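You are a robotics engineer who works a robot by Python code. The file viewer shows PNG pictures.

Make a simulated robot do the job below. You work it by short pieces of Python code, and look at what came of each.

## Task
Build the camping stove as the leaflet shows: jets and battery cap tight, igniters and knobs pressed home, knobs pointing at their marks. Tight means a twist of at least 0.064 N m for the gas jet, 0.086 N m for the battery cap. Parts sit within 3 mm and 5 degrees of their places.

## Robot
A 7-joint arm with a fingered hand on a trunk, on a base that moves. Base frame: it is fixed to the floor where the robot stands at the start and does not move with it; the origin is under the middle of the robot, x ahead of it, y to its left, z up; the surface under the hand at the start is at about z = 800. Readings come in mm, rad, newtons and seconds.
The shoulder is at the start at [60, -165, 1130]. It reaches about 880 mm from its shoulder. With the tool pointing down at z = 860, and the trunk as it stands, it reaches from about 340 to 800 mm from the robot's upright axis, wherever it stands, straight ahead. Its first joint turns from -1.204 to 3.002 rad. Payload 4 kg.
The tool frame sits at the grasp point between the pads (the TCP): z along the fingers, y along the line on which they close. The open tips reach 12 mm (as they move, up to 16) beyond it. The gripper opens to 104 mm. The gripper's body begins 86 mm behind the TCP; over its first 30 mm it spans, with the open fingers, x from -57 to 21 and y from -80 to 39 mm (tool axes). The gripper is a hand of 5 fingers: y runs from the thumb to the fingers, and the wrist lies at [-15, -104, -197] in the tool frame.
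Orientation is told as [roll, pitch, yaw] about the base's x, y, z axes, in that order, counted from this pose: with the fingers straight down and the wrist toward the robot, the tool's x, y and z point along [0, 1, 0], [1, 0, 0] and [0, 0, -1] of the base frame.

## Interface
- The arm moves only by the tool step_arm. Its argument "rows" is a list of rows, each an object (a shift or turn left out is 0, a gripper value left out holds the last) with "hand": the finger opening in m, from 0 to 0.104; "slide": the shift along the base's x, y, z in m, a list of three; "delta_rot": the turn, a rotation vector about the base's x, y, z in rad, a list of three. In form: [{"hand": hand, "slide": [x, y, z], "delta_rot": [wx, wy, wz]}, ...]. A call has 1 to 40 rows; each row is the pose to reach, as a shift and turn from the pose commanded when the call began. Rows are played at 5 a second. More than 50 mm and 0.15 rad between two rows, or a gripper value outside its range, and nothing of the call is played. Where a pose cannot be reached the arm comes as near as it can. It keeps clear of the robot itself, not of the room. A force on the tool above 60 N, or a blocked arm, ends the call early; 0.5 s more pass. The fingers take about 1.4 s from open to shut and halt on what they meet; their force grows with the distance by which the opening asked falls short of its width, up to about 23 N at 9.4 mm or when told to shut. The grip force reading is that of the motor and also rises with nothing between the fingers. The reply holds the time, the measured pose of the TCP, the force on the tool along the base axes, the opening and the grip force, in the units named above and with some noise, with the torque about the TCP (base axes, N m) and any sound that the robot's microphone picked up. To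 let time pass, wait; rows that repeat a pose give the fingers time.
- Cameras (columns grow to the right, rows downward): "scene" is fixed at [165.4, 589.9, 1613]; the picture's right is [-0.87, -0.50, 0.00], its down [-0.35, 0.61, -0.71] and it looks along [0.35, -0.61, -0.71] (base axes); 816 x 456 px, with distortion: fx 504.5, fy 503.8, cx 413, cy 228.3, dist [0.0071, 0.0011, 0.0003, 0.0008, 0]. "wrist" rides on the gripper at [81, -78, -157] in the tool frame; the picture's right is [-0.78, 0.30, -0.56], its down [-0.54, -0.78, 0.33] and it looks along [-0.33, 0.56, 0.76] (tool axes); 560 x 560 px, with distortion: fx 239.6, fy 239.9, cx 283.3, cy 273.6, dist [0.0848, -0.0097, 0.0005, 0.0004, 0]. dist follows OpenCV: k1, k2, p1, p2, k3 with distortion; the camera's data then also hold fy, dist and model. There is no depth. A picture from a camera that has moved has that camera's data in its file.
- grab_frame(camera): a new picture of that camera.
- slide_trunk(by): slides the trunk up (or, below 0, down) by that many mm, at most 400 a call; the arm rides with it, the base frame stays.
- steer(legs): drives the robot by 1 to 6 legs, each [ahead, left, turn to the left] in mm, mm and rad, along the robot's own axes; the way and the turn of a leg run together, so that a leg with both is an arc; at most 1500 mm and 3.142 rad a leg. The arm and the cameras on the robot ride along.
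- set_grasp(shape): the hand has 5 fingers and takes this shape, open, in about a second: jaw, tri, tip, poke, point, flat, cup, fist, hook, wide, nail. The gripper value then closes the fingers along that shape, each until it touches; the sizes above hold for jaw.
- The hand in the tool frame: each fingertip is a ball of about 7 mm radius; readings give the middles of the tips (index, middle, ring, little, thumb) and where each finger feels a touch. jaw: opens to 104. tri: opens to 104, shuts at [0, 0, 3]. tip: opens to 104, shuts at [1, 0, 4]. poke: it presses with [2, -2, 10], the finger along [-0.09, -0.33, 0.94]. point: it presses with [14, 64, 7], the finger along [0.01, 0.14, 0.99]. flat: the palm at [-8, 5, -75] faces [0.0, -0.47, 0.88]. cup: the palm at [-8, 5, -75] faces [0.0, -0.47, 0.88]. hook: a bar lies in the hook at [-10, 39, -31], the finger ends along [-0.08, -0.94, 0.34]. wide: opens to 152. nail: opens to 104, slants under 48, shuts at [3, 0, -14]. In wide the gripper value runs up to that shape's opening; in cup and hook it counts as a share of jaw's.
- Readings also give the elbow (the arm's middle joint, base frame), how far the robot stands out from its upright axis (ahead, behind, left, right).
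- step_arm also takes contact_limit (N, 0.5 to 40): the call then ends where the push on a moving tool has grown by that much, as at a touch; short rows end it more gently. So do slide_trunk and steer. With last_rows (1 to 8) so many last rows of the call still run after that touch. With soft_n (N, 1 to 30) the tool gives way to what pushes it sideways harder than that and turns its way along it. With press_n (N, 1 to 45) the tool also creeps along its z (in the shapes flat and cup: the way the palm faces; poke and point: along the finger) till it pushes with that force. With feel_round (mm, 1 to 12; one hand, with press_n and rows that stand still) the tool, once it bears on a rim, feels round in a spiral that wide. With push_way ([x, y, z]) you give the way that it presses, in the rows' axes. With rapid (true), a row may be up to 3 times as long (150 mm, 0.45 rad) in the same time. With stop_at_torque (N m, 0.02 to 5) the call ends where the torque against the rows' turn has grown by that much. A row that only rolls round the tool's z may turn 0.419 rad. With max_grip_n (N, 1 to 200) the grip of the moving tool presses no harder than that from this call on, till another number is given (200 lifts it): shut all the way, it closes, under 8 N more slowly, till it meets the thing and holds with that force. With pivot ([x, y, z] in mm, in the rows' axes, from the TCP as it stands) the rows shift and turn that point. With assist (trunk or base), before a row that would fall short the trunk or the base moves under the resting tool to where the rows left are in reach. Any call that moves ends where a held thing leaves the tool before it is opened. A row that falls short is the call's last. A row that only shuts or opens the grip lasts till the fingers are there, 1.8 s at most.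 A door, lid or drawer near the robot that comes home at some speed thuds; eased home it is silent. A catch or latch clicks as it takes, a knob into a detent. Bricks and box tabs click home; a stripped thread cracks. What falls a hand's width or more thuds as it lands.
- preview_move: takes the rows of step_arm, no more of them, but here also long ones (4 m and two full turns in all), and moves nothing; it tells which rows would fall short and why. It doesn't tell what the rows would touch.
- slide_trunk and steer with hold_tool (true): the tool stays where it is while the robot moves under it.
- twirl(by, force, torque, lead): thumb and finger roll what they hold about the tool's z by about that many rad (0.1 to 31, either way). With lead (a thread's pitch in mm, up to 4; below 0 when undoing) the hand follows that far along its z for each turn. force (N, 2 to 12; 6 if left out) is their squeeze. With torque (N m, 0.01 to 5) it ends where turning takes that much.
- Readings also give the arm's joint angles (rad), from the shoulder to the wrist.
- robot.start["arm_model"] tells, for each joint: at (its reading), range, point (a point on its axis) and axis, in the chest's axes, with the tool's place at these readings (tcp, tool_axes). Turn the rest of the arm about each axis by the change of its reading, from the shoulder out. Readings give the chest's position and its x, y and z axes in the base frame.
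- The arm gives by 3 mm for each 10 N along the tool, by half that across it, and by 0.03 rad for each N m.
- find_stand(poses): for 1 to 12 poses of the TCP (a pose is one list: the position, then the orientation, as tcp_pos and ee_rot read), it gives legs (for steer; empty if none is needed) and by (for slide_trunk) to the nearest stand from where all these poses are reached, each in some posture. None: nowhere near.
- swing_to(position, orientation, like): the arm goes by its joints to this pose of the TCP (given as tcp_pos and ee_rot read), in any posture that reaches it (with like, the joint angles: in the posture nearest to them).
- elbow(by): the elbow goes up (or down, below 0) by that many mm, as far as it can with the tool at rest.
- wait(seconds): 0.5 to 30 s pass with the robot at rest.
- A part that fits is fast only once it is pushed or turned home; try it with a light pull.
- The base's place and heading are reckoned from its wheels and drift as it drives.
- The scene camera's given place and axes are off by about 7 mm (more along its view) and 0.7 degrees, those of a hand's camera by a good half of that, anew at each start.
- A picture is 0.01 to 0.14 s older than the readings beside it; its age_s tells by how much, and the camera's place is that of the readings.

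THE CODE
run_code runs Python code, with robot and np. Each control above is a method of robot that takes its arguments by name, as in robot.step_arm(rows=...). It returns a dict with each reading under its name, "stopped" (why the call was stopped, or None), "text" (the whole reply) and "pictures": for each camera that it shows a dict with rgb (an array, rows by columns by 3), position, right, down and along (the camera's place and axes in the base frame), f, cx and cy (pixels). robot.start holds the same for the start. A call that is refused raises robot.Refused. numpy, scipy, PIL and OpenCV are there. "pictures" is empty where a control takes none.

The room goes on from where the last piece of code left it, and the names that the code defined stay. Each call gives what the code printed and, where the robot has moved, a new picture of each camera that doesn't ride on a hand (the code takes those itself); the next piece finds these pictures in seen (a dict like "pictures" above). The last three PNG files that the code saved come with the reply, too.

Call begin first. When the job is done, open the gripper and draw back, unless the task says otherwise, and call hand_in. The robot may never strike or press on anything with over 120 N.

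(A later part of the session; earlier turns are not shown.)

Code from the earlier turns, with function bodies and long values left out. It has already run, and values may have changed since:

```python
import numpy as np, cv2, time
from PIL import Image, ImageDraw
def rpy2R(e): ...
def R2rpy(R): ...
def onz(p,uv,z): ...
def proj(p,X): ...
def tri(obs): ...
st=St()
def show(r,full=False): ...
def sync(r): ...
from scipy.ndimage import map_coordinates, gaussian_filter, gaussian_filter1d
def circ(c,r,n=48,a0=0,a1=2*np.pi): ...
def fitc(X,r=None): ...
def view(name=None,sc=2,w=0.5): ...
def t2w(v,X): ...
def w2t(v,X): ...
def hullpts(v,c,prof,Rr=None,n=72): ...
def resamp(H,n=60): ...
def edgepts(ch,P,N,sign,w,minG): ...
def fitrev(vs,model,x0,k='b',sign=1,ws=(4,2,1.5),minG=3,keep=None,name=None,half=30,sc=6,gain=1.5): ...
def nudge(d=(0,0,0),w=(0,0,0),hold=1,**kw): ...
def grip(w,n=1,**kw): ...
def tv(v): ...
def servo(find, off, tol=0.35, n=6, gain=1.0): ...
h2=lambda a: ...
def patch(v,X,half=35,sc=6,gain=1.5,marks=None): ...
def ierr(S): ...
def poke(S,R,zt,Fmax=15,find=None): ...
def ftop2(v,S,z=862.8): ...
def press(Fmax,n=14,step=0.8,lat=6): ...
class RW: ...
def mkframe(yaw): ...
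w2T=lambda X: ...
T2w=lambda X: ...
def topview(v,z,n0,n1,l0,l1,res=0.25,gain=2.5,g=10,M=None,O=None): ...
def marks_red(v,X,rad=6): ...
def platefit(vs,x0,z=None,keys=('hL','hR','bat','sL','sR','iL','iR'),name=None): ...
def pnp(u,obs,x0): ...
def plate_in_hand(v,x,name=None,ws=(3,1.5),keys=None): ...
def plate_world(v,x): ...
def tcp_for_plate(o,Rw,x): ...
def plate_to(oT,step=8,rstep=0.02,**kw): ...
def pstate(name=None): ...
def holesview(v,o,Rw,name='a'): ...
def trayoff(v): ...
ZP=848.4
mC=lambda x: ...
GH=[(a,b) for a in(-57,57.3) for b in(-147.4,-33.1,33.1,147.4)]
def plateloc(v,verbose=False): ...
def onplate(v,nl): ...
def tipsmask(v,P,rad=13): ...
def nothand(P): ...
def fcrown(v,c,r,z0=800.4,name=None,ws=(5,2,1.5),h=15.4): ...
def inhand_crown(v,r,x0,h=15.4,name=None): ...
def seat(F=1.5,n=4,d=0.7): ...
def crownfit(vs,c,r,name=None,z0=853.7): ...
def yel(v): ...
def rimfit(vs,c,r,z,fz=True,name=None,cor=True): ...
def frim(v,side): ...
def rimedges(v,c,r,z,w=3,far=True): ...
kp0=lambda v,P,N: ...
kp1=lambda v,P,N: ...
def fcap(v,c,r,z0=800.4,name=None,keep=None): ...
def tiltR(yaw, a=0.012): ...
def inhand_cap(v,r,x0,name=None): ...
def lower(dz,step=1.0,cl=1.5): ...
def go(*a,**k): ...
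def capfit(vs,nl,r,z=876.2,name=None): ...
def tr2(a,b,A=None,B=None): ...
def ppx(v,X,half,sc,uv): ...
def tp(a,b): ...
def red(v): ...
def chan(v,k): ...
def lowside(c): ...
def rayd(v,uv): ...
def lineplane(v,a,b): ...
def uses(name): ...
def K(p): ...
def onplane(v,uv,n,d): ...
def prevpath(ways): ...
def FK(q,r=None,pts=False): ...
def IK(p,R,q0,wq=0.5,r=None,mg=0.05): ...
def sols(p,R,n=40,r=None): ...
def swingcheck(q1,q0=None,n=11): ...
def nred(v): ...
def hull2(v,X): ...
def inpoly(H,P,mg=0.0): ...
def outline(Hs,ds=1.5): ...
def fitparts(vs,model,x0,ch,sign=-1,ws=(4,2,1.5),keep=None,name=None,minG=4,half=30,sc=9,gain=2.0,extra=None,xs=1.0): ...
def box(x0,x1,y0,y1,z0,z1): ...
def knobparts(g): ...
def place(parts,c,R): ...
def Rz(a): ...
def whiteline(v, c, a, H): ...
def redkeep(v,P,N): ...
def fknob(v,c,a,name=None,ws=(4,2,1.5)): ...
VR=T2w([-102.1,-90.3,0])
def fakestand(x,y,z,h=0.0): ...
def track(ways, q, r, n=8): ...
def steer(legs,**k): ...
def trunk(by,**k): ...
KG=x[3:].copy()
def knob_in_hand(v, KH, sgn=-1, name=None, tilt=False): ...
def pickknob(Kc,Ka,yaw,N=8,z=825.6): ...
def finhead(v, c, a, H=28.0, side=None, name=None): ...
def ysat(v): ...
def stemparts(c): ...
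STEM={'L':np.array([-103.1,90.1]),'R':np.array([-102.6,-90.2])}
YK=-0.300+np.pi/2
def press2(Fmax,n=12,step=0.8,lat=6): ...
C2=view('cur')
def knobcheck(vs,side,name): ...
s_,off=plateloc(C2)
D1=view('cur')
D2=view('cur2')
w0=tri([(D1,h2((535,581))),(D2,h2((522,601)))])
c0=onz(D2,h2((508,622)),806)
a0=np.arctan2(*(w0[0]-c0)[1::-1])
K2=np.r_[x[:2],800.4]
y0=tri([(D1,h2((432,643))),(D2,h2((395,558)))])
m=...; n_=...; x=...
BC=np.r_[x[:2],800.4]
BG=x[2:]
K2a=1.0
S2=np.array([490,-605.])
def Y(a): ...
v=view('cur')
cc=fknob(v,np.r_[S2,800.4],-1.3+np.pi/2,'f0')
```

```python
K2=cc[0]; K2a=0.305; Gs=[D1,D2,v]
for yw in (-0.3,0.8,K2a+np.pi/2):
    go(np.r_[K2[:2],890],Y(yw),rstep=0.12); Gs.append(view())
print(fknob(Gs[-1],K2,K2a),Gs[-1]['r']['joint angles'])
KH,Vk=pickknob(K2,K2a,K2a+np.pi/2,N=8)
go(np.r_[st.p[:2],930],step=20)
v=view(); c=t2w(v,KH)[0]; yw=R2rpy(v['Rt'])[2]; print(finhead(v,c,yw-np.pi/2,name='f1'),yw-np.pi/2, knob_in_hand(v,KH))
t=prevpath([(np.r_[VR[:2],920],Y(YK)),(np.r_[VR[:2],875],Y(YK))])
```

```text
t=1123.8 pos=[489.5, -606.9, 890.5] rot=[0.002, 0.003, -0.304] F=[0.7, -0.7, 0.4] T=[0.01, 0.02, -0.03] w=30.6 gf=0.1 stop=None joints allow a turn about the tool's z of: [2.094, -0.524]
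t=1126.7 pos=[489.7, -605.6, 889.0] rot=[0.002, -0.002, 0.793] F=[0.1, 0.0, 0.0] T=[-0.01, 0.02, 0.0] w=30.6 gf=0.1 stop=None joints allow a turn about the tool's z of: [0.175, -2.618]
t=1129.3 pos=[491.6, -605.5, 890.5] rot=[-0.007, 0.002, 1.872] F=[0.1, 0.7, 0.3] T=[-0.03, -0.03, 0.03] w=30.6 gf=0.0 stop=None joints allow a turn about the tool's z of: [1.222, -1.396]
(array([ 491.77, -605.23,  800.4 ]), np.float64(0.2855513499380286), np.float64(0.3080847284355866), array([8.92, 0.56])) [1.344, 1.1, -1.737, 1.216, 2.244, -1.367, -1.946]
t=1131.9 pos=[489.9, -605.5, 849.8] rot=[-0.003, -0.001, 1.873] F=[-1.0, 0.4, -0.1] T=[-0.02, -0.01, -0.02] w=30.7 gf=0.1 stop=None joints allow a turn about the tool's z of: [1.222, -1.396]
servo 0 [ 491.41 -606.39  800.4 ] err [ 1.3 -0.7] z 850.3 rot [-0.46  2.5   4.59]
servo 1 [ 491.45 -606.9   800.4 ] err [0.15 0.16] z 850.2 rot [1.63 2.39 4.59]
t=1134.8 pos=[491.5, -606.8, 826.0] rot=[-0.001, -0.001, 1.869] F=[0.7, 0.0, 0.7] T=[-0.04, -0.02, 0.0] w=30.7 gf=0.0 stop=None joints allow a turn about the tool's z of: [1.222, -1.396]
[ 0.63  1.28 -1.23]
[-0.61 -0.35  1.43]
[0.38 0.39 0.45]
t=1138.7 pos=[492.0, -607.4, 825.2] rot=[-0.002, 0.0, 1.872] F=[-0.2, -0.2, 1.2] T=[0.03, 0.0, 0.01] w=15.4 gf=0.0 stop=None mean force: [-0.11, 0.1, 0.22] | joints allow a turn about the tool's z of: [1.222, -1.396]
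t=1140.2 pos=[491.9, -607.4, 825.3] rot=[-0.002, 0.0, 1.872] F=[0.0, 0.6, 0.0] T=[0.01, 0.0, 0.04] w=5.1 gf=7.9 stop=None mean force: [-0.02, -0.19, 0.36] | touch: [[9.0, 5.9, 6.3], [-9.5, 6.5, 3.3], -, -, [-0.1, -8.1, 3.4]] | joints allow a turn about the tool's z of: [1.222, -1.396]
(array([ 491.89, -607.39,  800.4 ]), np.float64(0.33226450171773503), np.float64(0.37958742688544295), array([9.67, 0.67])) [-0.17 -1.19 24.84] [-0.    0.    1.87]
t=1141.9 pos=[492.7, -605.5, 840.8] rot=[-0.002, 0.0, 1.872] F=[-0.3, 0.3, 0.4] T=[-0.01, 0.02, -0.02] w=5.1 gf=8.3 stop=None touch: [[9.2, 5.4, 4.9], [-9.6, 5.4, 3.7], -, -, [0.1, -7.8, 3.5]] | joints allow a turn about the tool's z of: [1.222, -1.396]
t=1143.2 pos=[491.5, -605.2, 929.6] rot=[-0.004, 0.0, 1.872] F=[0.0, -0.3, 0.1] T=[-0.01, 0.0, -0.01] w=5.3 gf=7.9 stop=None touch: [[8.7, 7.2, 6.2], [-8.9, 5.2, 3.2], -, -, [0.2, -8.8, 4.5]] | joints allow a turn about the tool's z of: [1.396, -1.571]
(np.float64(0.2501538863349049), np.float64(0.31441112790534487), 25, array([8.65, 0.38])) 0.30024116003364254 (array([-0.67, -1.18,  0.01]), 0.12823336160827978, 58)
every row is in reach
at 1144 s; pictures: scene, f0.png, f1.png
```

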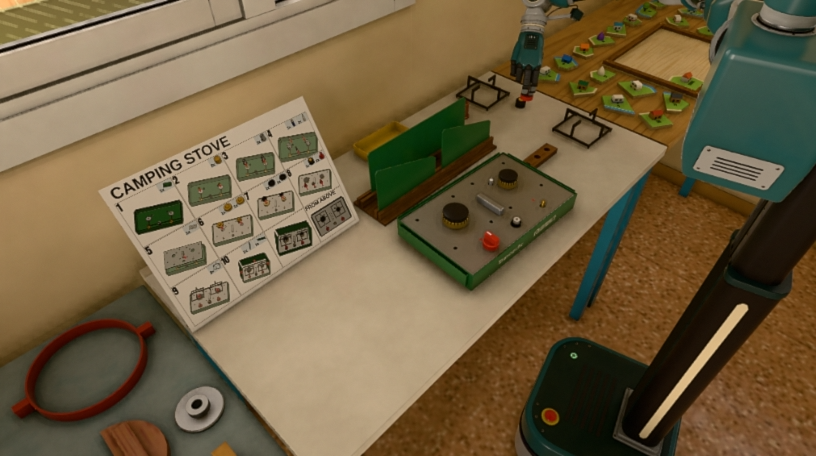

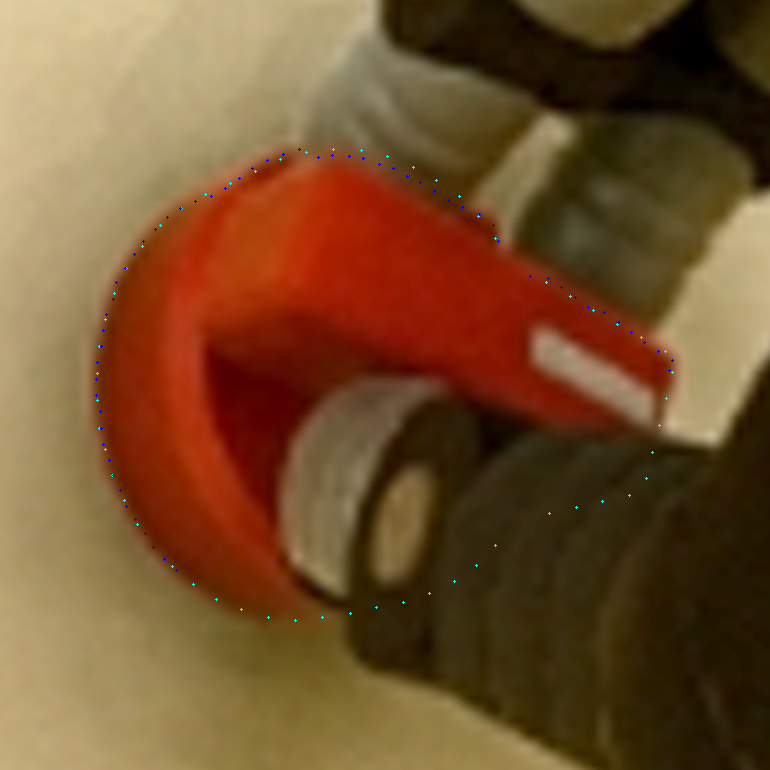

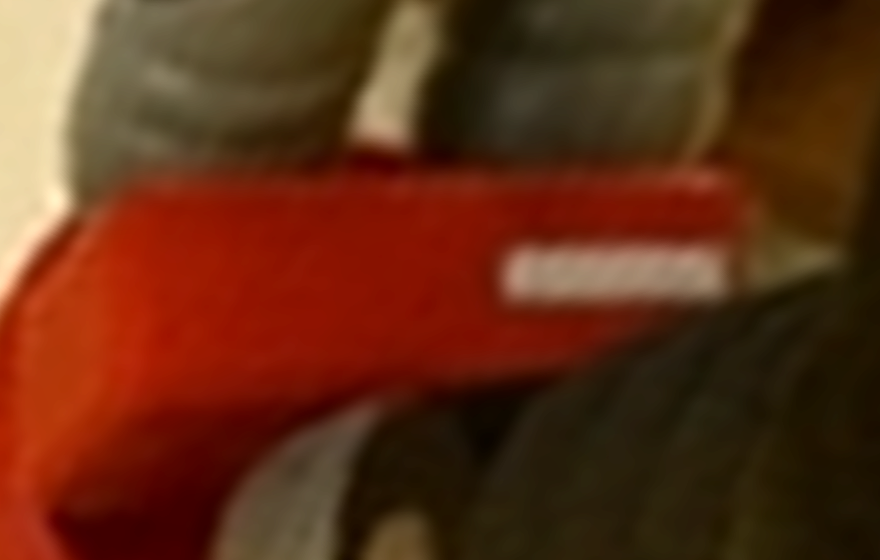

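```python
KH=np.array([-0.45,-1.2,24.8])
go(np.r_[VR[:2],925],Y(YK),step=25,rstep=0.08)
go(np.r_[st.p[:2],893],step=8,contact_limit=2.5)
v=view(); print(v['r']['joint angles'],plateloc(v)); kk=knob_in_hand(v,KH); print(kk)
c=t2w(v,KH)[0]; yw=R2rpy(v['Rt'])[2]; print(finhead(v,c,yw-np.pi/2,name='f0'),yw-np.pi/2)
v,e=servo(lambda v:onplate(v,STEM['R']),KH,tol=0.45,n=6)
r=lower(22,1.0,1.8)
v=view('cur'); show(v['r']); print('bottom',t2w(v,KH)[0], onplate(v,STEM['R']))
c=t2w(v,KH)[0]; yw=R2rpy(v['Rt'])[2]; print(finhead(v,c,yw-np.pi/2,name='f1'),yw-np.pi/2)
```

```text
t=1147.5 pos=[320.0, -284.3, 925.0] rot=[-0.002, 0.0, 1.268] F=[0.1, -0.5, -0.5] T=[0.02, 0.02, 0.02] w=5.3 gf=8.4 stop=None touch: [[8.3, 4.8, 4.6], [-9.2, 5.8, 3.9], -, -, [0.0, -6.2, 4.7]] | joints allow a turn about the tool's z of: [0.175, -4.712]
t=1149.2 pos=[319.2, -282.6, 892.1] rot=[-0.001, 0.0, 1.268] F=[0.1, 0.4, -0.3] T=[0.01, 0.0, -0.03] w=5.3 gf=8.0 stop=None touch: [[8.8, 5.5, 4.9], [-9.2, 4.8, 3.9], -, -, [0.3, -6.9, 3.8]] | joints allow a turn about the tool's z of: [0.524, -4.538]
[1.25, 0.983, -1.869, 2.384, 0.812, -0.714, 0.342] (array([[-57. , 147.4]]), array([[2.93, 4.27]]))
(array([-0.08, -1.88, -0.43]), 0.26066415726056064, 54)
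(np.float64(-0.24650996743990333), np.float64(1.2639534128193923), 25, array([15.53,  1.38])) -0.3022785967765389
servo 0 [ 322.58 -279.49] err [4.06 5.04] z 892.4 rot [0.96 0.32 2.31]
servo 1 [ 322.95 -279.17] err [ 0.05 -0.8 ] z 892.2 rot [1.25 0.09 2.37]
servo 2 [ 322.89 -279.05] err [0.15 0.37] z 892.2 rot [ 1.04 -0.6   2.76]
t=1155.1 pos=[323.5, -279.7, 887.3] rot=[-0.001, 0.0, 1.268] F=[-0.2, -0.1, -0.3] T=[0.0, -0.02, 0.0] w=6.7 gf=8.0 stop=stopped in row 8: the force on the tool changed by as much as was asked; the commanded pose now lies on the row's line, as far along as the tool got touch: [[8.6, 5.0, 4.1], [-8.8, 5.0, 3.9], -, -, [1.2, -7.7, 3.3]] | joints allow a turn about the tool's z of: [1.396, -4.538] | stopped in row 8: the force on the tool changed by as much as was asked; the commanded pose now lies on the row's line, as far along as the tool got
[323.5, -279.7, 887.3] [-0.2, -0.1, -0.3] stopped in row 8: the force on the tool changed by as much as was asked; the commanded pose now lies on the row's line, as far along as the tool got
t=1155.6 pos=[323.4, -279.7, 887.3] rot=[-0.001, 0.0, 1.268] F=[0.8, -0.6, 0.7] T=[0.0, 0.03, -0.02] w=6.6 gf=7.6 stop=None mean force: [0.01, 0.51, -0.03] | touch: [[8.5, 5.4, 4.0], [-7.8, 4.5, 3.4], -, -, [1.2, -8.2, 4.0]]
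bottom [ 323.3  -280.2   862.98] [ 323.48 -278.82]
(np.float64(-0.23019821469323126), np.float64(-1.8716243294167945), 25, array([15.47,  1.34])) -0.30247422456109296
at 1156 s; pictures: scene, f0.png, cur.png, f1.png
```

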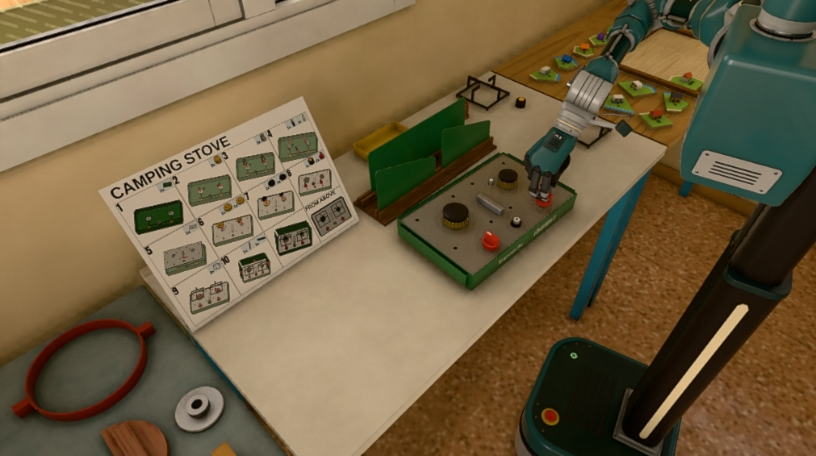

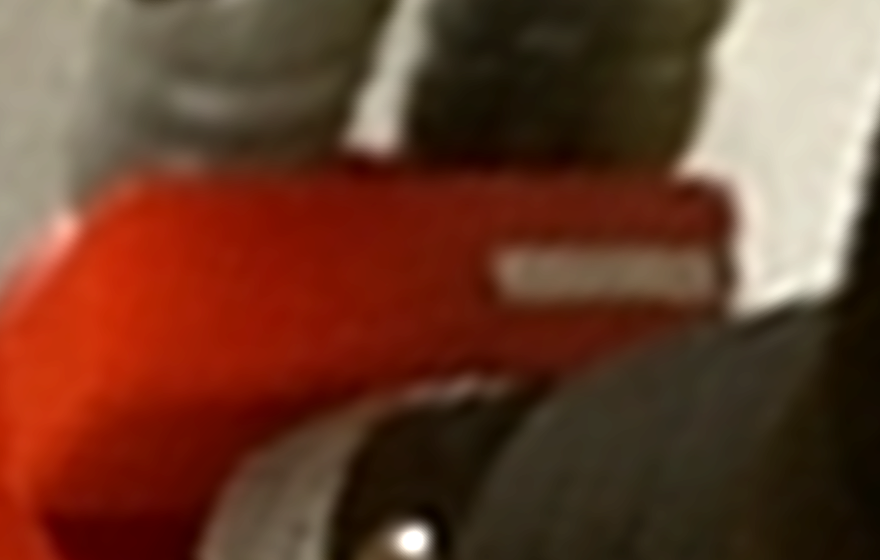

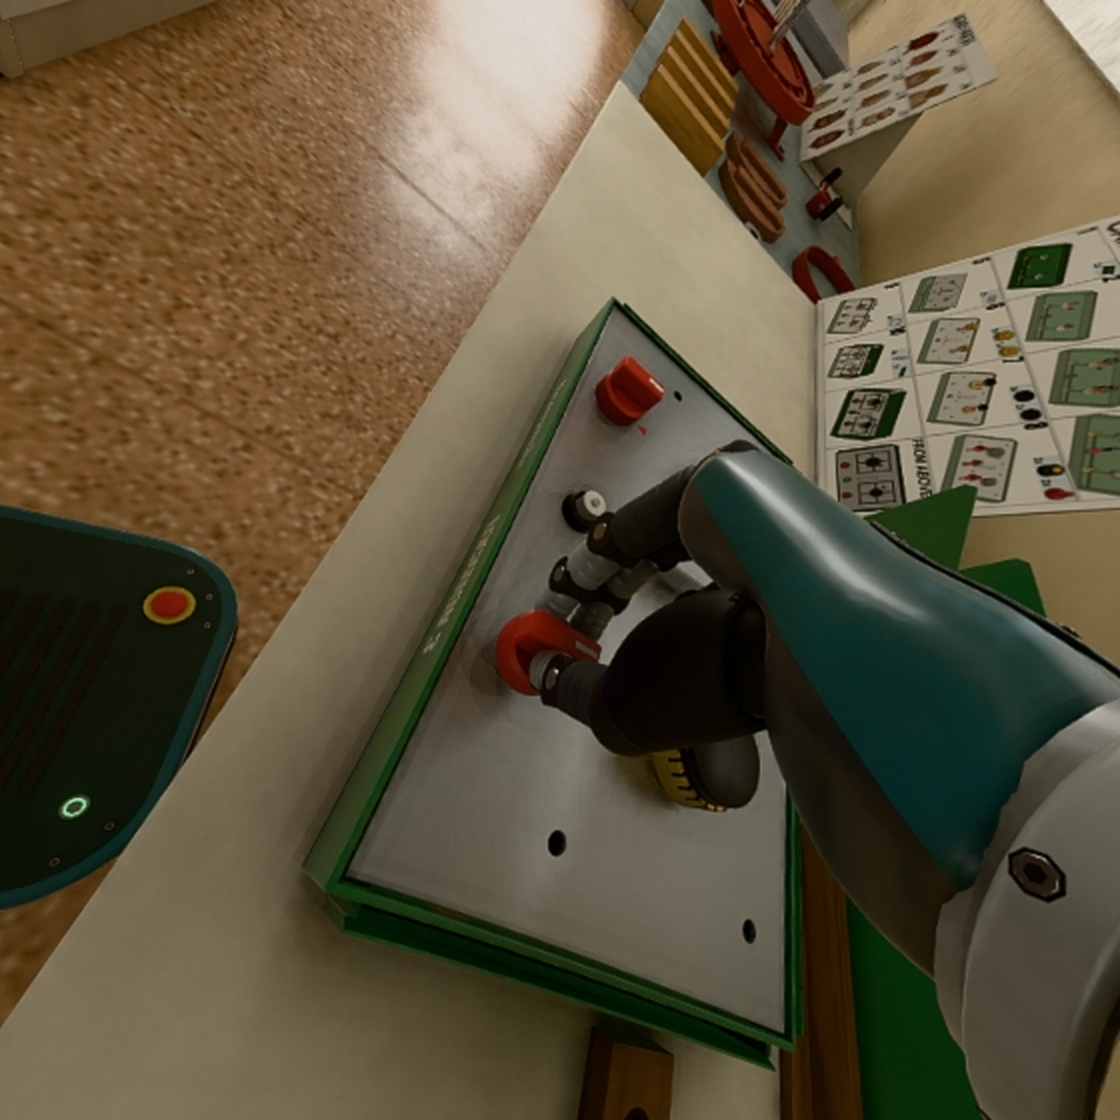

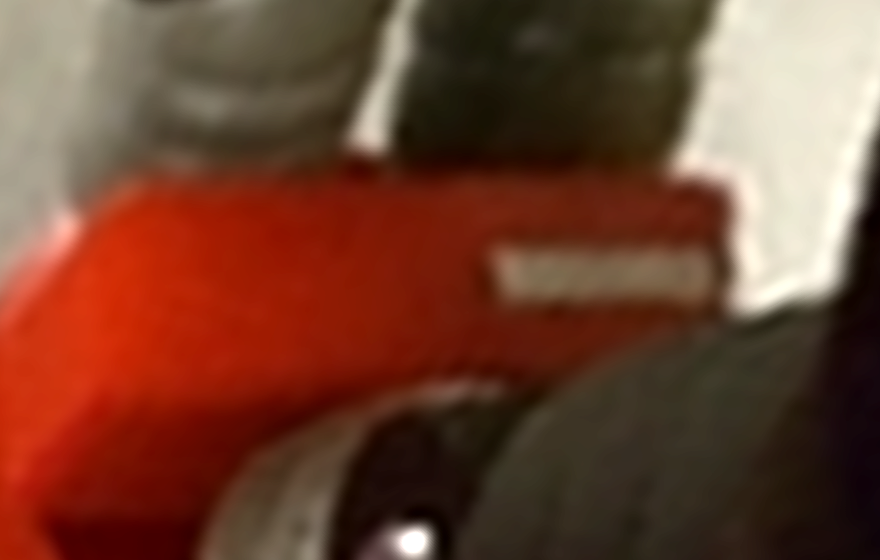

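```python
go(st.p+[0,0,6],step=2)
POFF=np.array([3.0,4.5])
def plateloc(v,verbose=False,upd=True):
    global POFF
    ch=chan(v,'l'); src=[];dst=[]; sm=gaussian_filter(ch,1.2)
    for a,b in GH:
        c=T2w([a,b,ZP])+np.r_[POFF,0]; u=proj(v,c)[0]
        if (c-v['position'])@v['along']<30 or not(14<u[0]<546 and 14<u[1]<546): continue
        try:
            g=np.array([[i,j,0] for i in np.arange(-6,6.1,1) for j in np.arange(-6,6.1,1)])+c
            val=map_coordinates(sm,proj(v,g)[:,::-1].T,order=1); w_=np.clip(val.min()+0.3*(np.median(val)-val.min())-val,0,None)
            if w_.sum()<=0: continue
            x=((g*w_[:,None]).sum(0)/w_.sum())[:2]
            for w in (3.0,1.5):
                P_,N_=resamp(hullpts(v,np.r_[x,ZP],[(4.15,0)]),24); E=edgepts(ch,P_,N_,1,w,4)
                if len(E)<18: raise ValueError
                X_=np.array([onz(v,e,ZP) for e in E]); y,m=fitc(X_); x=y[:2]
            ring=map_coordinates(ch,proj(v,circ(np.r_[x,ZP],6.5,16))[:,::-1].T,order=1); ctr=map_coordinates(ch,proj(v,np.r_[x,ZP])[:,::-1].T,order=1)[0]
            if m<0.2 and abs(y[2]-4.1)<0.5 and ctr<0.45*ring.min(): src.append([a,b]);dst.append(x)
        except ValueError: pass
    src=np.array(src);dst=np.array(dst)
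    if len(src)==0: raise Exception('no holes')
    off=dst-np.array([T2w([a,b,0])[:2] for a,b in src])
    if verbose: print(src,off)
    return src,off
v=view(); plateloc(v,True); print(onplate(v,STEM['R']),t2w(v,KH))
t=onplate(v,STEM['R']); Image.fromarray(patch(v,np.r_[t,855],half=40,sc=10,gain=2.0,marks=np.vstack([circ(np.r_[t,864.3],4,16),circ(np.r_[t,848.4],6,16)]))).save('p.png')
```

```text
t=1156.5 pos=[323.4, -278.8, 893.8] rot=[-0.001, 0.0, 1.268] F=[0.1, 0.4, -0.1] T=[0.03, 0.0, 0.02] w=6.6 gf=8.3 stop=None touch: [[9.2, 4.8, 4.4], [-7.7, 4.3, 4.3], -, -, [0.8, -7.8, 4.2]] | joints allow a turn about the tool's z of: [0.698, -4.538]
[[ -57.  -147.4]
 [ -57.   147.4]
 [  57.3 -147.4]] [[3.9  3.61]
 [4.58 5.83]
 [4.31 3.5 ]]
[ 323.66 -280.05] [[ 323.63 -279.27  869.26]]
at 1157 s; pictures: scene, p.png
```

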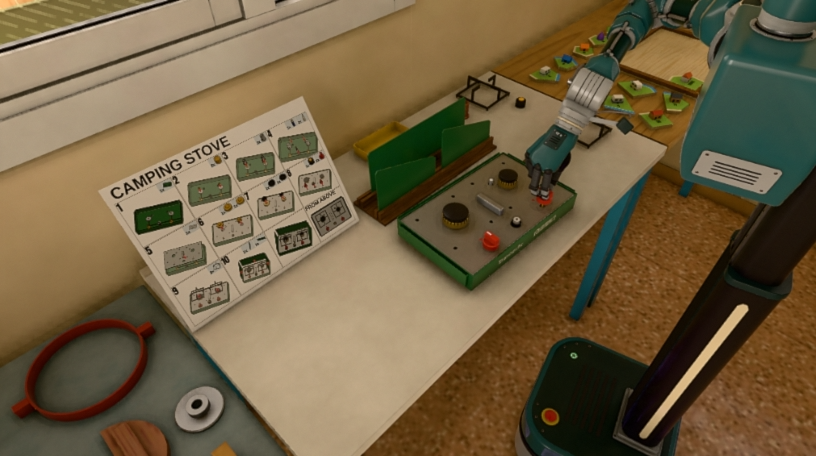

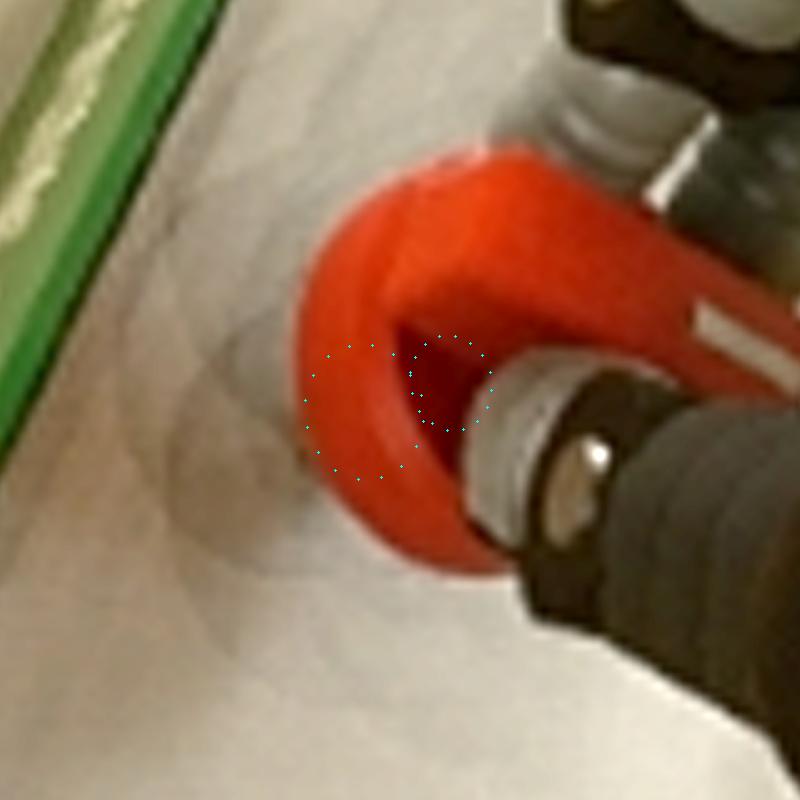

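```python
def knobbase(v,KH,name=None):
    u=tv(v); c=np.array(KH,float)
    d=proj(u,c)[0]-proj(u,c-[0,0,10])[0]; d/=np.linalg.norm(d)
    x,m,n_=fitparts([u],lambda x:[np.vstack([circ([x[0],x[1],KH[2]],KG[0],32),circ([x[0],x[1],KH[2]-KG[1]],KG[0],32)])],KH[:2],nred,keep=lambda v_,P,N:redkeep(v,P,N)&(N@d>-0.1),name=name,half=35,sc=11,ws=(3,2,1.5))
    return np.r_[x,KH[2]],m,n_
print(knobbase(Vk,KH),knobbase(v,KH,'f0'))
KH=np.array([-0.3,-1.4,24.8])
v,e=servo(lambda v:onplate(v,STEM['R']),KH,tol=0.45,n=6)
r=lower(22,1.0,2.2)
v=view('cur'); show(v['r']); print('bottom',t2w(v,KH)[0], onplate(v,STEM['R']))
c=t2w(v,KH)[0]; yw=R2rpy(v['Rt'])[2]; print(finhead(v,c,yw-np.pi/2,name='f1'),yw-np.pi/2)
```

```text
(array([-0.12, -1.11, 24.8 ]), 0.106422983671013, 33) (array([ 0.1 , -1.69, 24.8 ]), 0.0946572322327397, 33)
servo 0 [ 323.67 -280.08] err [ 0.26 -0.68] z 894.0 rot [-0.14 -0.71 -0.43]
servo 1 [ 321.35 -280.17] err [-1.22  0.2 ] z 893.0 rot [ 0.51 -0.96  0.41]
servo 2 [ 323.03 -280.77] err [0.72 0.77] z 893.3 rot [ 1.32 -1.37  0.17]
servo 3 [ 323.21 -280.9 ] err [ 0.53 -0.46] z 894.1 rot [ 1.11 -0.64 -0.36]
servo 4 [ 322.83 -279.86] err [-0.86 -0.16] z 892.8 rot [ 0.34 -0.53 -0.59]
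servo 5 [ 323.08 -279.97] err [0.52 0.54] z 893.3 rot [ 0.9  -0.79 -0.44]
t=1168.0 pos=[321.9, -279.4, 878.0] rot=[-0.001, 0.0, 1.268] F=[-0.9, 0.0, 0.4] T=[0.01, 0.01, 0.0] w=5.9 gf=7.8 stop=stopped in row 19: the force on the tool changed by as much as was asked; the commanded pose now lies on the row's line, as far along as the tool got touch: [[9.2, 4.8, 5.3], [-7.7, 4.4, 3.4], -, -, [0.9, -7.7, 3.9]] | joints allow a turn about the tool's z of: [1.396, -4.363] | stopped in row 19: the force on the tool changed by as much as was asked; the commanded pose now lies on the row's line, as far along as the tool got
[321.9, -279.4, 878.0] [-0.9, 0.0, 0.4] stopped in row 19: the force on the tool changed by as much as was asked; the commanded pose now lies on the row's line, as far along as the tool got
t=1168.5 pos=[321.9, -279.4, 878.0] rot=[-0.001, 0.0, 1.268] F=[-0.2, -0.5, 0.5] T=[0.03, -0.01, -0.03] w=5.9 gf=8.3 stop=None mean force: [-0.39, -0.02, 0.85] | touch: [[9.3, 5.2, 4.2], [-8.1, 5.3, 4.0], -, -, [1.0, -8.8, 4.1]]
bottom [ 322.15 -280.63  852.67] [ 323.04 -280.42]
(np.float64(-0.230702827950569), np.float64(1.2606546446773308), 25, array([15.53,  1.79])) -0.30319991515417577
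at 1168 s; pictures: scene, f0.png, cur.png, f1.png
```

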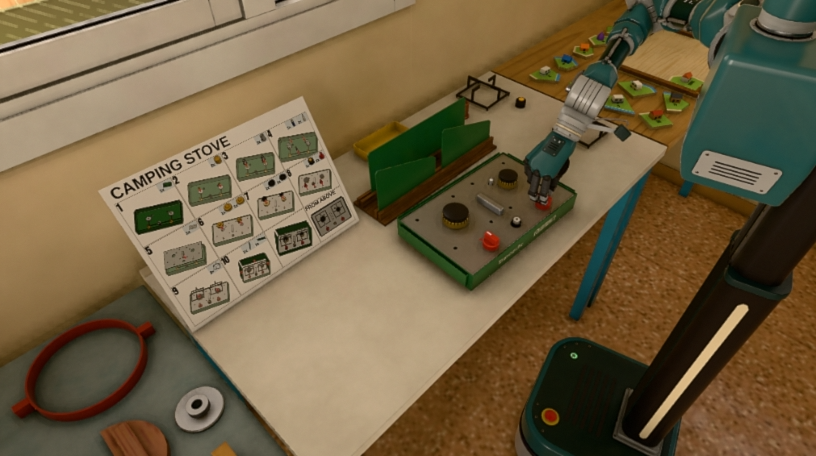

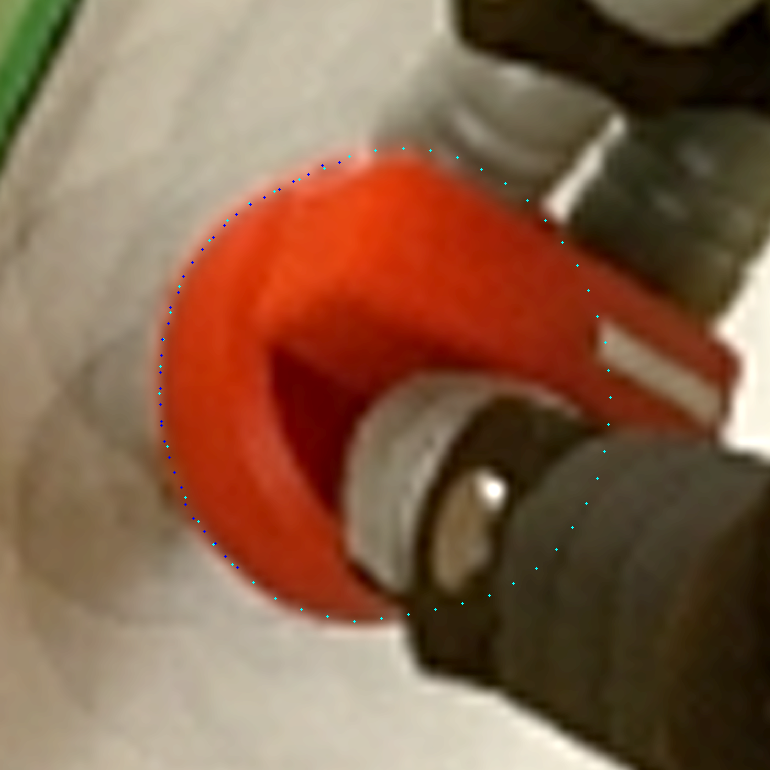

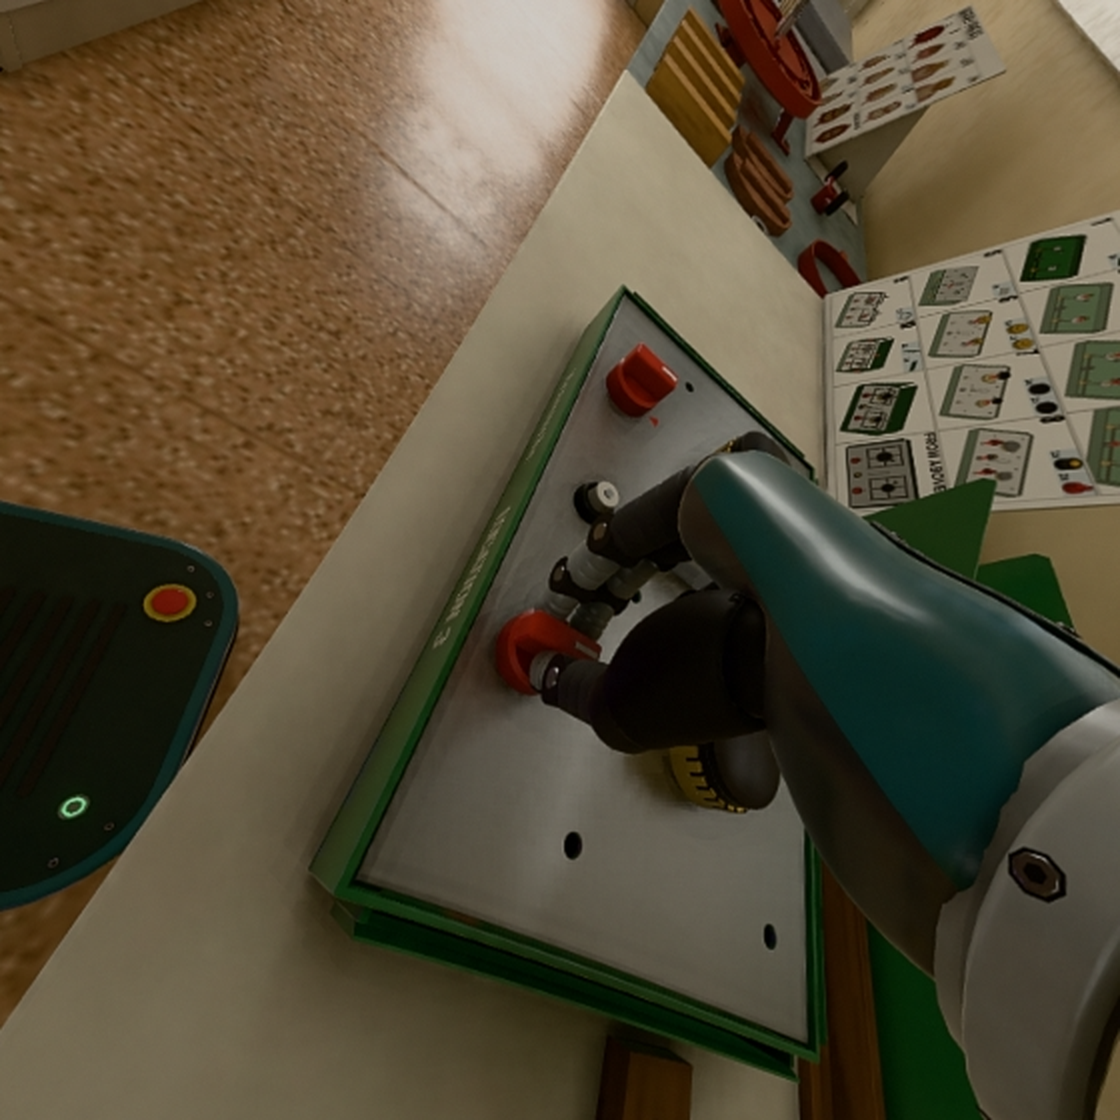

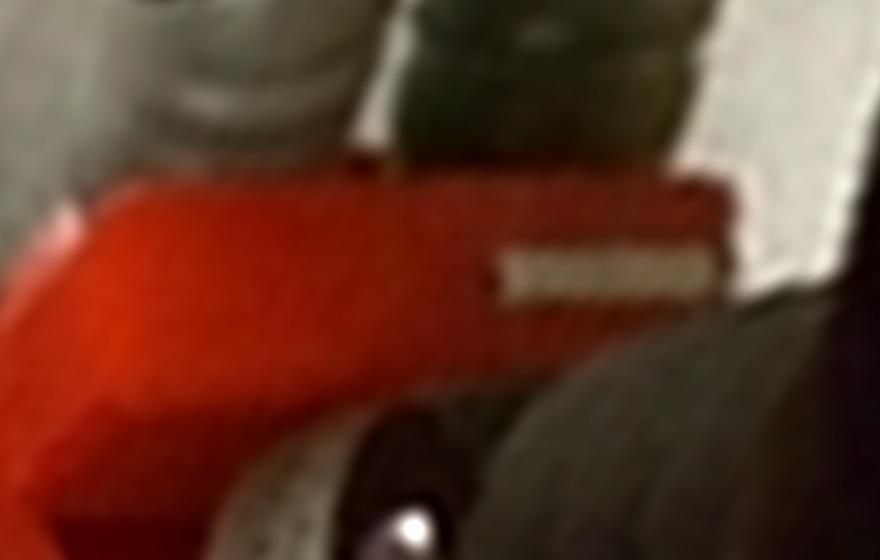

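```python
r=press2(9)
for i in range(6):
    r=nudge([0,0,0.9],hold=2); F=r.get('mean force',r['ft_force']); print(r['tcp_pos'],F)
    if F[2]<-1.8: break
grip(32,1); sync(st.last)
go(st.p+[0,0,48],step=12)
C1=view()
go(T2w([-85,-110,930]),rpy2R([0,0,0.4]),step=25,rstep=0.12)
C2=view('cur')
knobcheck([C1,C2],'R','p')
s_,off=plateloc(C2); print(s_,off)
```

```text
[321.6, -279.6, 878.4] 1.268 [-0.72, -1.74, 3.16] 5.9 ['heard: snap']
[321.5, -279.5, 878.4] [-1.39, -2.93, 3.44]
[321.7, -279.7, 878.5] [-1.09, -0.95, 1.45]
[323.3, -280.3, 878.1] [-0.14, -2.31, -1.41]
[323.3, -280.3, 878.5] [-0.41, -2.54, -4.13]
t=1174.5 pos=[323.1, -279.6, 877.2] rot=[-0.001, 0.002, 1.269] F=[0.3, -0.5, -0.4] T=[0.02, 0.0, 0.01] w=30.8 gf=0.0 stop=None mean force: [-0.18, -0.86, -0.31] | joints allow a turn about the tool's z of: [1.396, -4.363]
t=1175.7 pos=[321.7, -280.5, 926.4] rot=[-0.001, 0.002, 1.269] F=[-0.4, -0.4, -0.8] T=[0.04, -0.03, 0.01] w=30.8 gf=0.1 stop=None joints allow a turn about the tool's z of: [0.175, -3.84]
t=1177.1 pos=[326.9, -290.1, 926.9] rot=[0.004, 0.003, 0.932] F=[0.2, -0.5, 0.0] T=[0.01, 0.01, -0.01] w=30.8 gf=0.1 stop=None out of reach, approached as far as the arm can: row 4 (row 4: joint 4 at its end (1 is at the shoulder); short by 4.0 mm and 0.105 rad) | joints allow a turn about the tool's z of: [0.0, -4.189]
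Traceback (most recent call last):
  File "code175", line 8, in <module>
    go(T2w([-85,-110,930]),rpy2R([0,0,0.4]),step=25,rstep=0.12)
    ~~^^^^^^^^^^^^^^^^^^^^^^^^^^^^^^^^^^^^^^^^^^^^^^^^^^^^^^^^^
  File "code128", line 3, in go
    r=_go1(*a,**k)
  File "code53", line 7, in go
    if 'out of reach' in r['text']: raise Exception('fell short')
                                    ^^^^^^^^^^^^^^^^^^^^^^^^^^^^^
Exception: fell short
at 1177 s; pictures: scene
```

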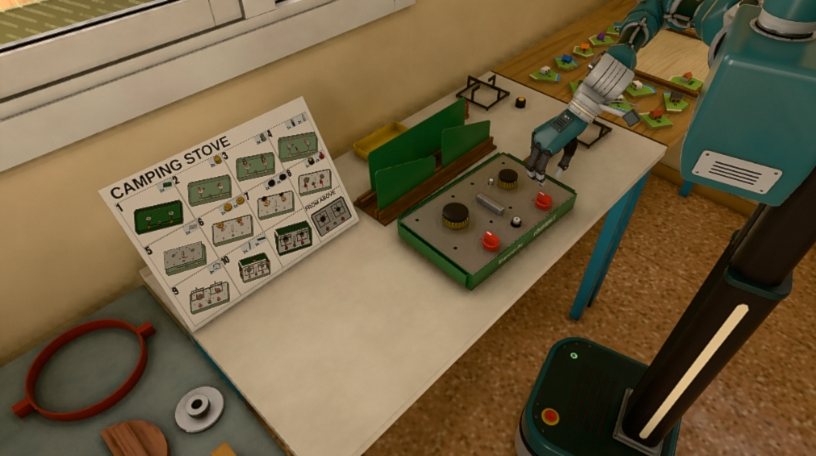

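```python
r=robot.wait(seconds=0.5); st.last=r; sync(r)
C2=view('cur')
knobcheck([C1,C2],'R','p')
go([420,-400,950],Y(0.6),step=25,rstep=0.12)
r=robot.set_grasp(shape='tip'); st.last=r; show(r)
go(np.r_[BC[:2],900],Y(-0.2),step=30,rstep=0.12,hand=46)
v=view('cur2'); print(v['r']['fingertips'],v['r']['joint angles'])
```

```text
[-0.85 -0.83  0.  ] [-0.23 -0.41] [9.87 0.01]
[-0.47 -0.64  0.  ] [-0.24 -0.29] [9.21 0.  ]
t=1179.9 pos=[421.2, -401.3, 950.8] rot=[-0.001, -0.001, 0.601] F=[-0.3, -0.6, 0.6] T=[0.01, 0.0, 0.0] w=30.8 gf=0.2 stop=None joints allow a turn about the tool's z of: [2.094, -3.665]
t=1180.8 pos=[421.0, -401.2, 950.6] rot=[-0.001, -0.001, 0.601] F=[0.3, 0.9, -0.3] T=[-0.02, 0.0, 0.02] w=102.0 gf=0.0 stop=None 
t=1184.1 pos=[540.0, -730.2, 901.0] rot=[-0.001, -0.006, -0.196] F=[-0.1, -0.3, -0.1] T=[-0.01, -0.02, 0.0] w=46.2 gf=0.1 stop=None joints allow a turn about the tool's z of: [2.793, -0.175]
[[-0.1, 30.0, 4.2], [-9.1, -4.5, -47.8], [-24.5, -7.1, -54.7], [-37.1, -7.9, -60.6], [0.5, -31.8, 3.4]] [1.185, 1.407, -1.587, 1.569, 1.096, -0.593, 0.641]
at 1185 s; pictures: scene, cur.png, p.png, cur2.png
```

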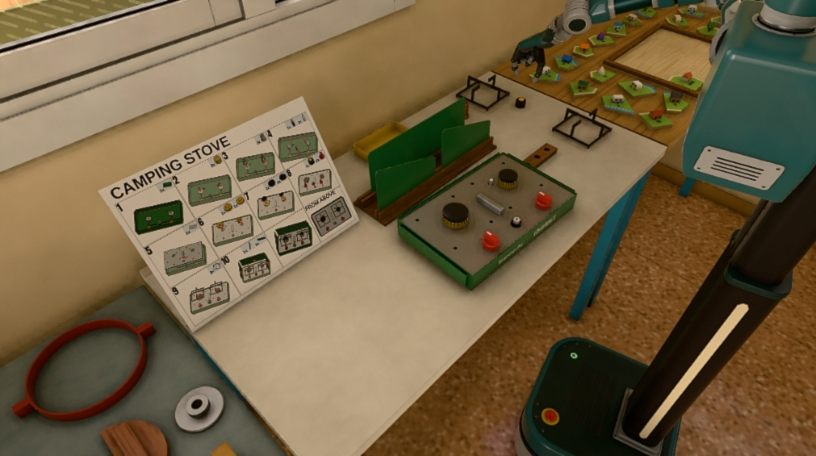

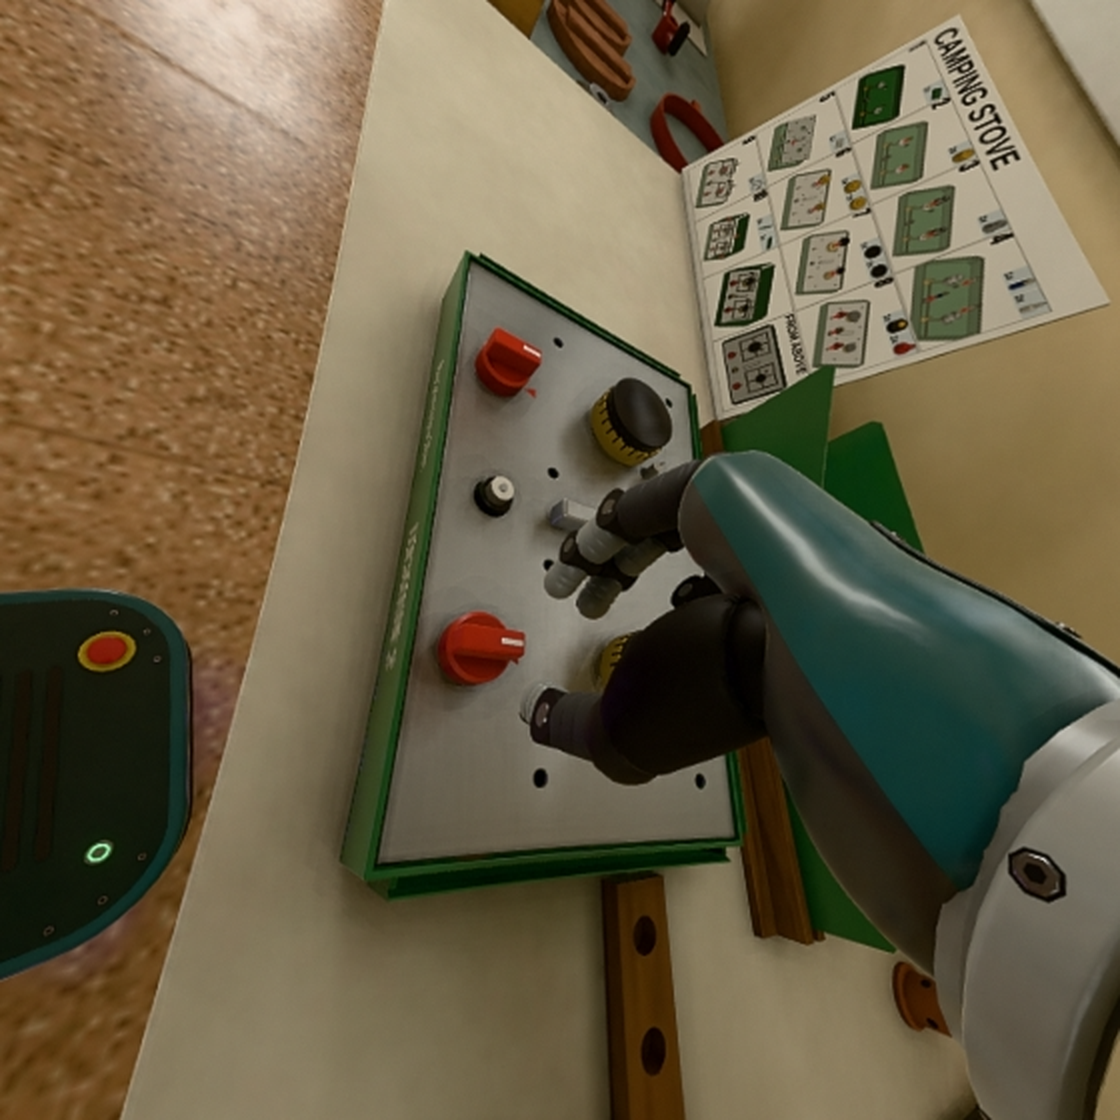

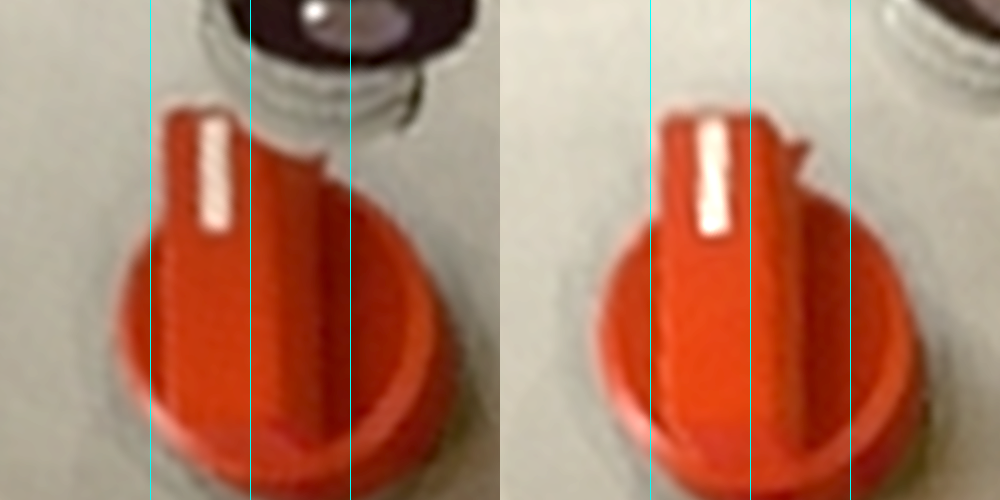

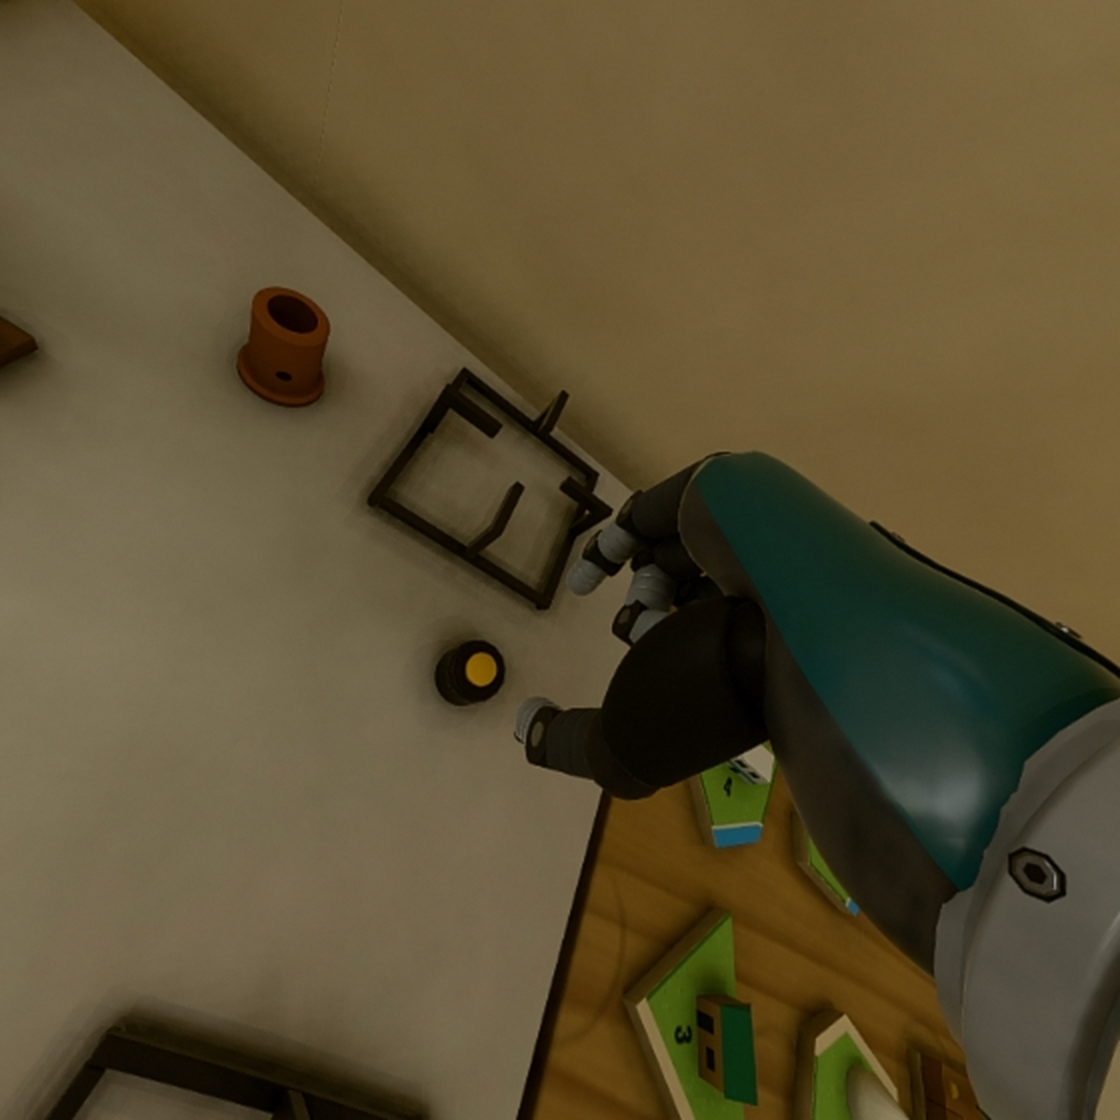

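```python
r=robot.set_grasp(shape='tri'); st.last=r
grip(46,1)
Gs.append(v)
def fbc(v,c,z0=800.4,name=None):
    x,m,n_=fitrev([v],lambda x:([x[0],x[1],0],[(BG[0],z0),(BG[0],z0+BG[1])]),c[:2],'l',1,ws=(5,2,1.5),keep=kp1,name=name,half=40,sc=9,gain=3.0)
    return np.r_[x,z0]
def ytop(v,c,z,name=None):
    x,m,n_=fitparts([v],lambda x:[circ([x[0],x[1],z],8.3,32)],c[:2],yel,ws=(5,2,1.5),name=name,half=40,sc=9); return np.r_[x,z]
x,m,n_=fitparts([D1,D2,Gs[2],Gs[3],v],lambda x:[circ(x[:3],x[3],32)],[BC[0],BC[1],826.5,8],yel,ws=(4,2,1.5)); print(x,m,n_)
YH=x[2]-800.4; YR=x[3]
def ytop(v,c,z,name=None):
    x,m,n_=fitparts([v],lambda x:[circ([x[0],x[1],z],YR,32)],c[:2],yel,ws=(5,2,1.5),name=name,half=40,sc=9); return np.r_[x,z]
go(np.r_[BC[:2],850],step=15,contact_limit=3)
v,e=servo(lambda v:ytop(v,BC,800.4+YH),np.array([0.5,-0.5,25.]),tol=0.8,n=3)
r=go(np.r_[st.p[:2],816.5],step=5,contact_limit=2.5); assert not r['stopped']
v,e=servo(lambda v:ytop(v,BC,800.4+YH),np.array([0.5,-0.5,0.]),tol=0.8,n=3)
grip(36,1,max_grip_n=7); r=grip(15,2,max_grip_n=7)
v=view('cur'); c=fbc(v,BC,name='f0'); BH=w2t(v,c); BY=w2t(v,ytop(v,BC,800.4+YH)); print(BH,BY)
```

```text
t=1187.4 pos=[540.1, -729.8, 901.1] rot=[-0.002, -0.006, -0.194] F=[1.2, -0.6, -0.3] T=[-0.02, -0.01, 0.02] w=46.4 gf=0.1 stop=None mean force: [0.12, 0.13, -0.04] | joints allow a turn about the tool's z of: [2.793, -0.175]
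[ 539.73 -730.17  825.26    8.28] 0.18075878297764222 128
t=1189.8 pos=[542.0, -730.7, 850.8] rot=[-0.001, -0.006, -0.194] F=[0.6, -0.3, -0.4] T=[0.03, 0.0, 0.03] w=46.1 gf=0.1 stop=None joints allow a turn about the tool's z of: [2.618, 0.0]
servo 0 [ 540.17 -729.79  825.26] err [-1.63  0.32] z 852.0 rot [ 1.54  6.14 -5.46]
servo 1 [ 539.42 -729.62  825.26] err [0.51 0.04] z 852.5 rot [ 2.53  6.15 -5.49]
t=1193.2 pos=[538.9, -731.6, 817.1] rot=[-0.002, -0.006, -0.196] F=[-0.9, 1.2, -0.5] T=[-0.02, -0.02, 0.01] w=46.1 gf=0.1 stop=None joints allow a turn about the tool's z of: [2.443, 0.0]
servo 0 [ 538.79 -729.88  825.26] err [0.02 0.36] z 817.7 rot [ 1.83  5.17 -5.38]
t=1194.6 pos=[540.3, -729.6, 817.5] rot=[-0.001, -0.006, -0.194] F=[0.7, -0.6, -0.9] T=[0.02, 0.01, 0.02] w=35.9 gf=0.1 stop=None mean force: [0.13, -0.19, 0.17] | joints allow a turn about the tool's z of: [2.443, 0.0]
t=1195.7 pos=[540.2, -729.6, 817.4] rot=[-0.002, -0.006, -0.194] F=[-0.6, 0.1, 0.2] T=[0.04, 0.0, 0.0] w=25.8 gf=6.7 stop=None mean force: [0.13, -0.19, -0.03] | touch: [[6.5, 16.4, 1.8], [-6.1, 15.6, 3.2], -, -, [0.9, -13.4, 2.1]] | joints allow a turn about the tool's z of: [2.443, 0.0]
[-0.07  1.07 17.45] [ 0.06  0.83 -7.41]
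at 1196 s; pictures: scene, cur.png, f0.png
```

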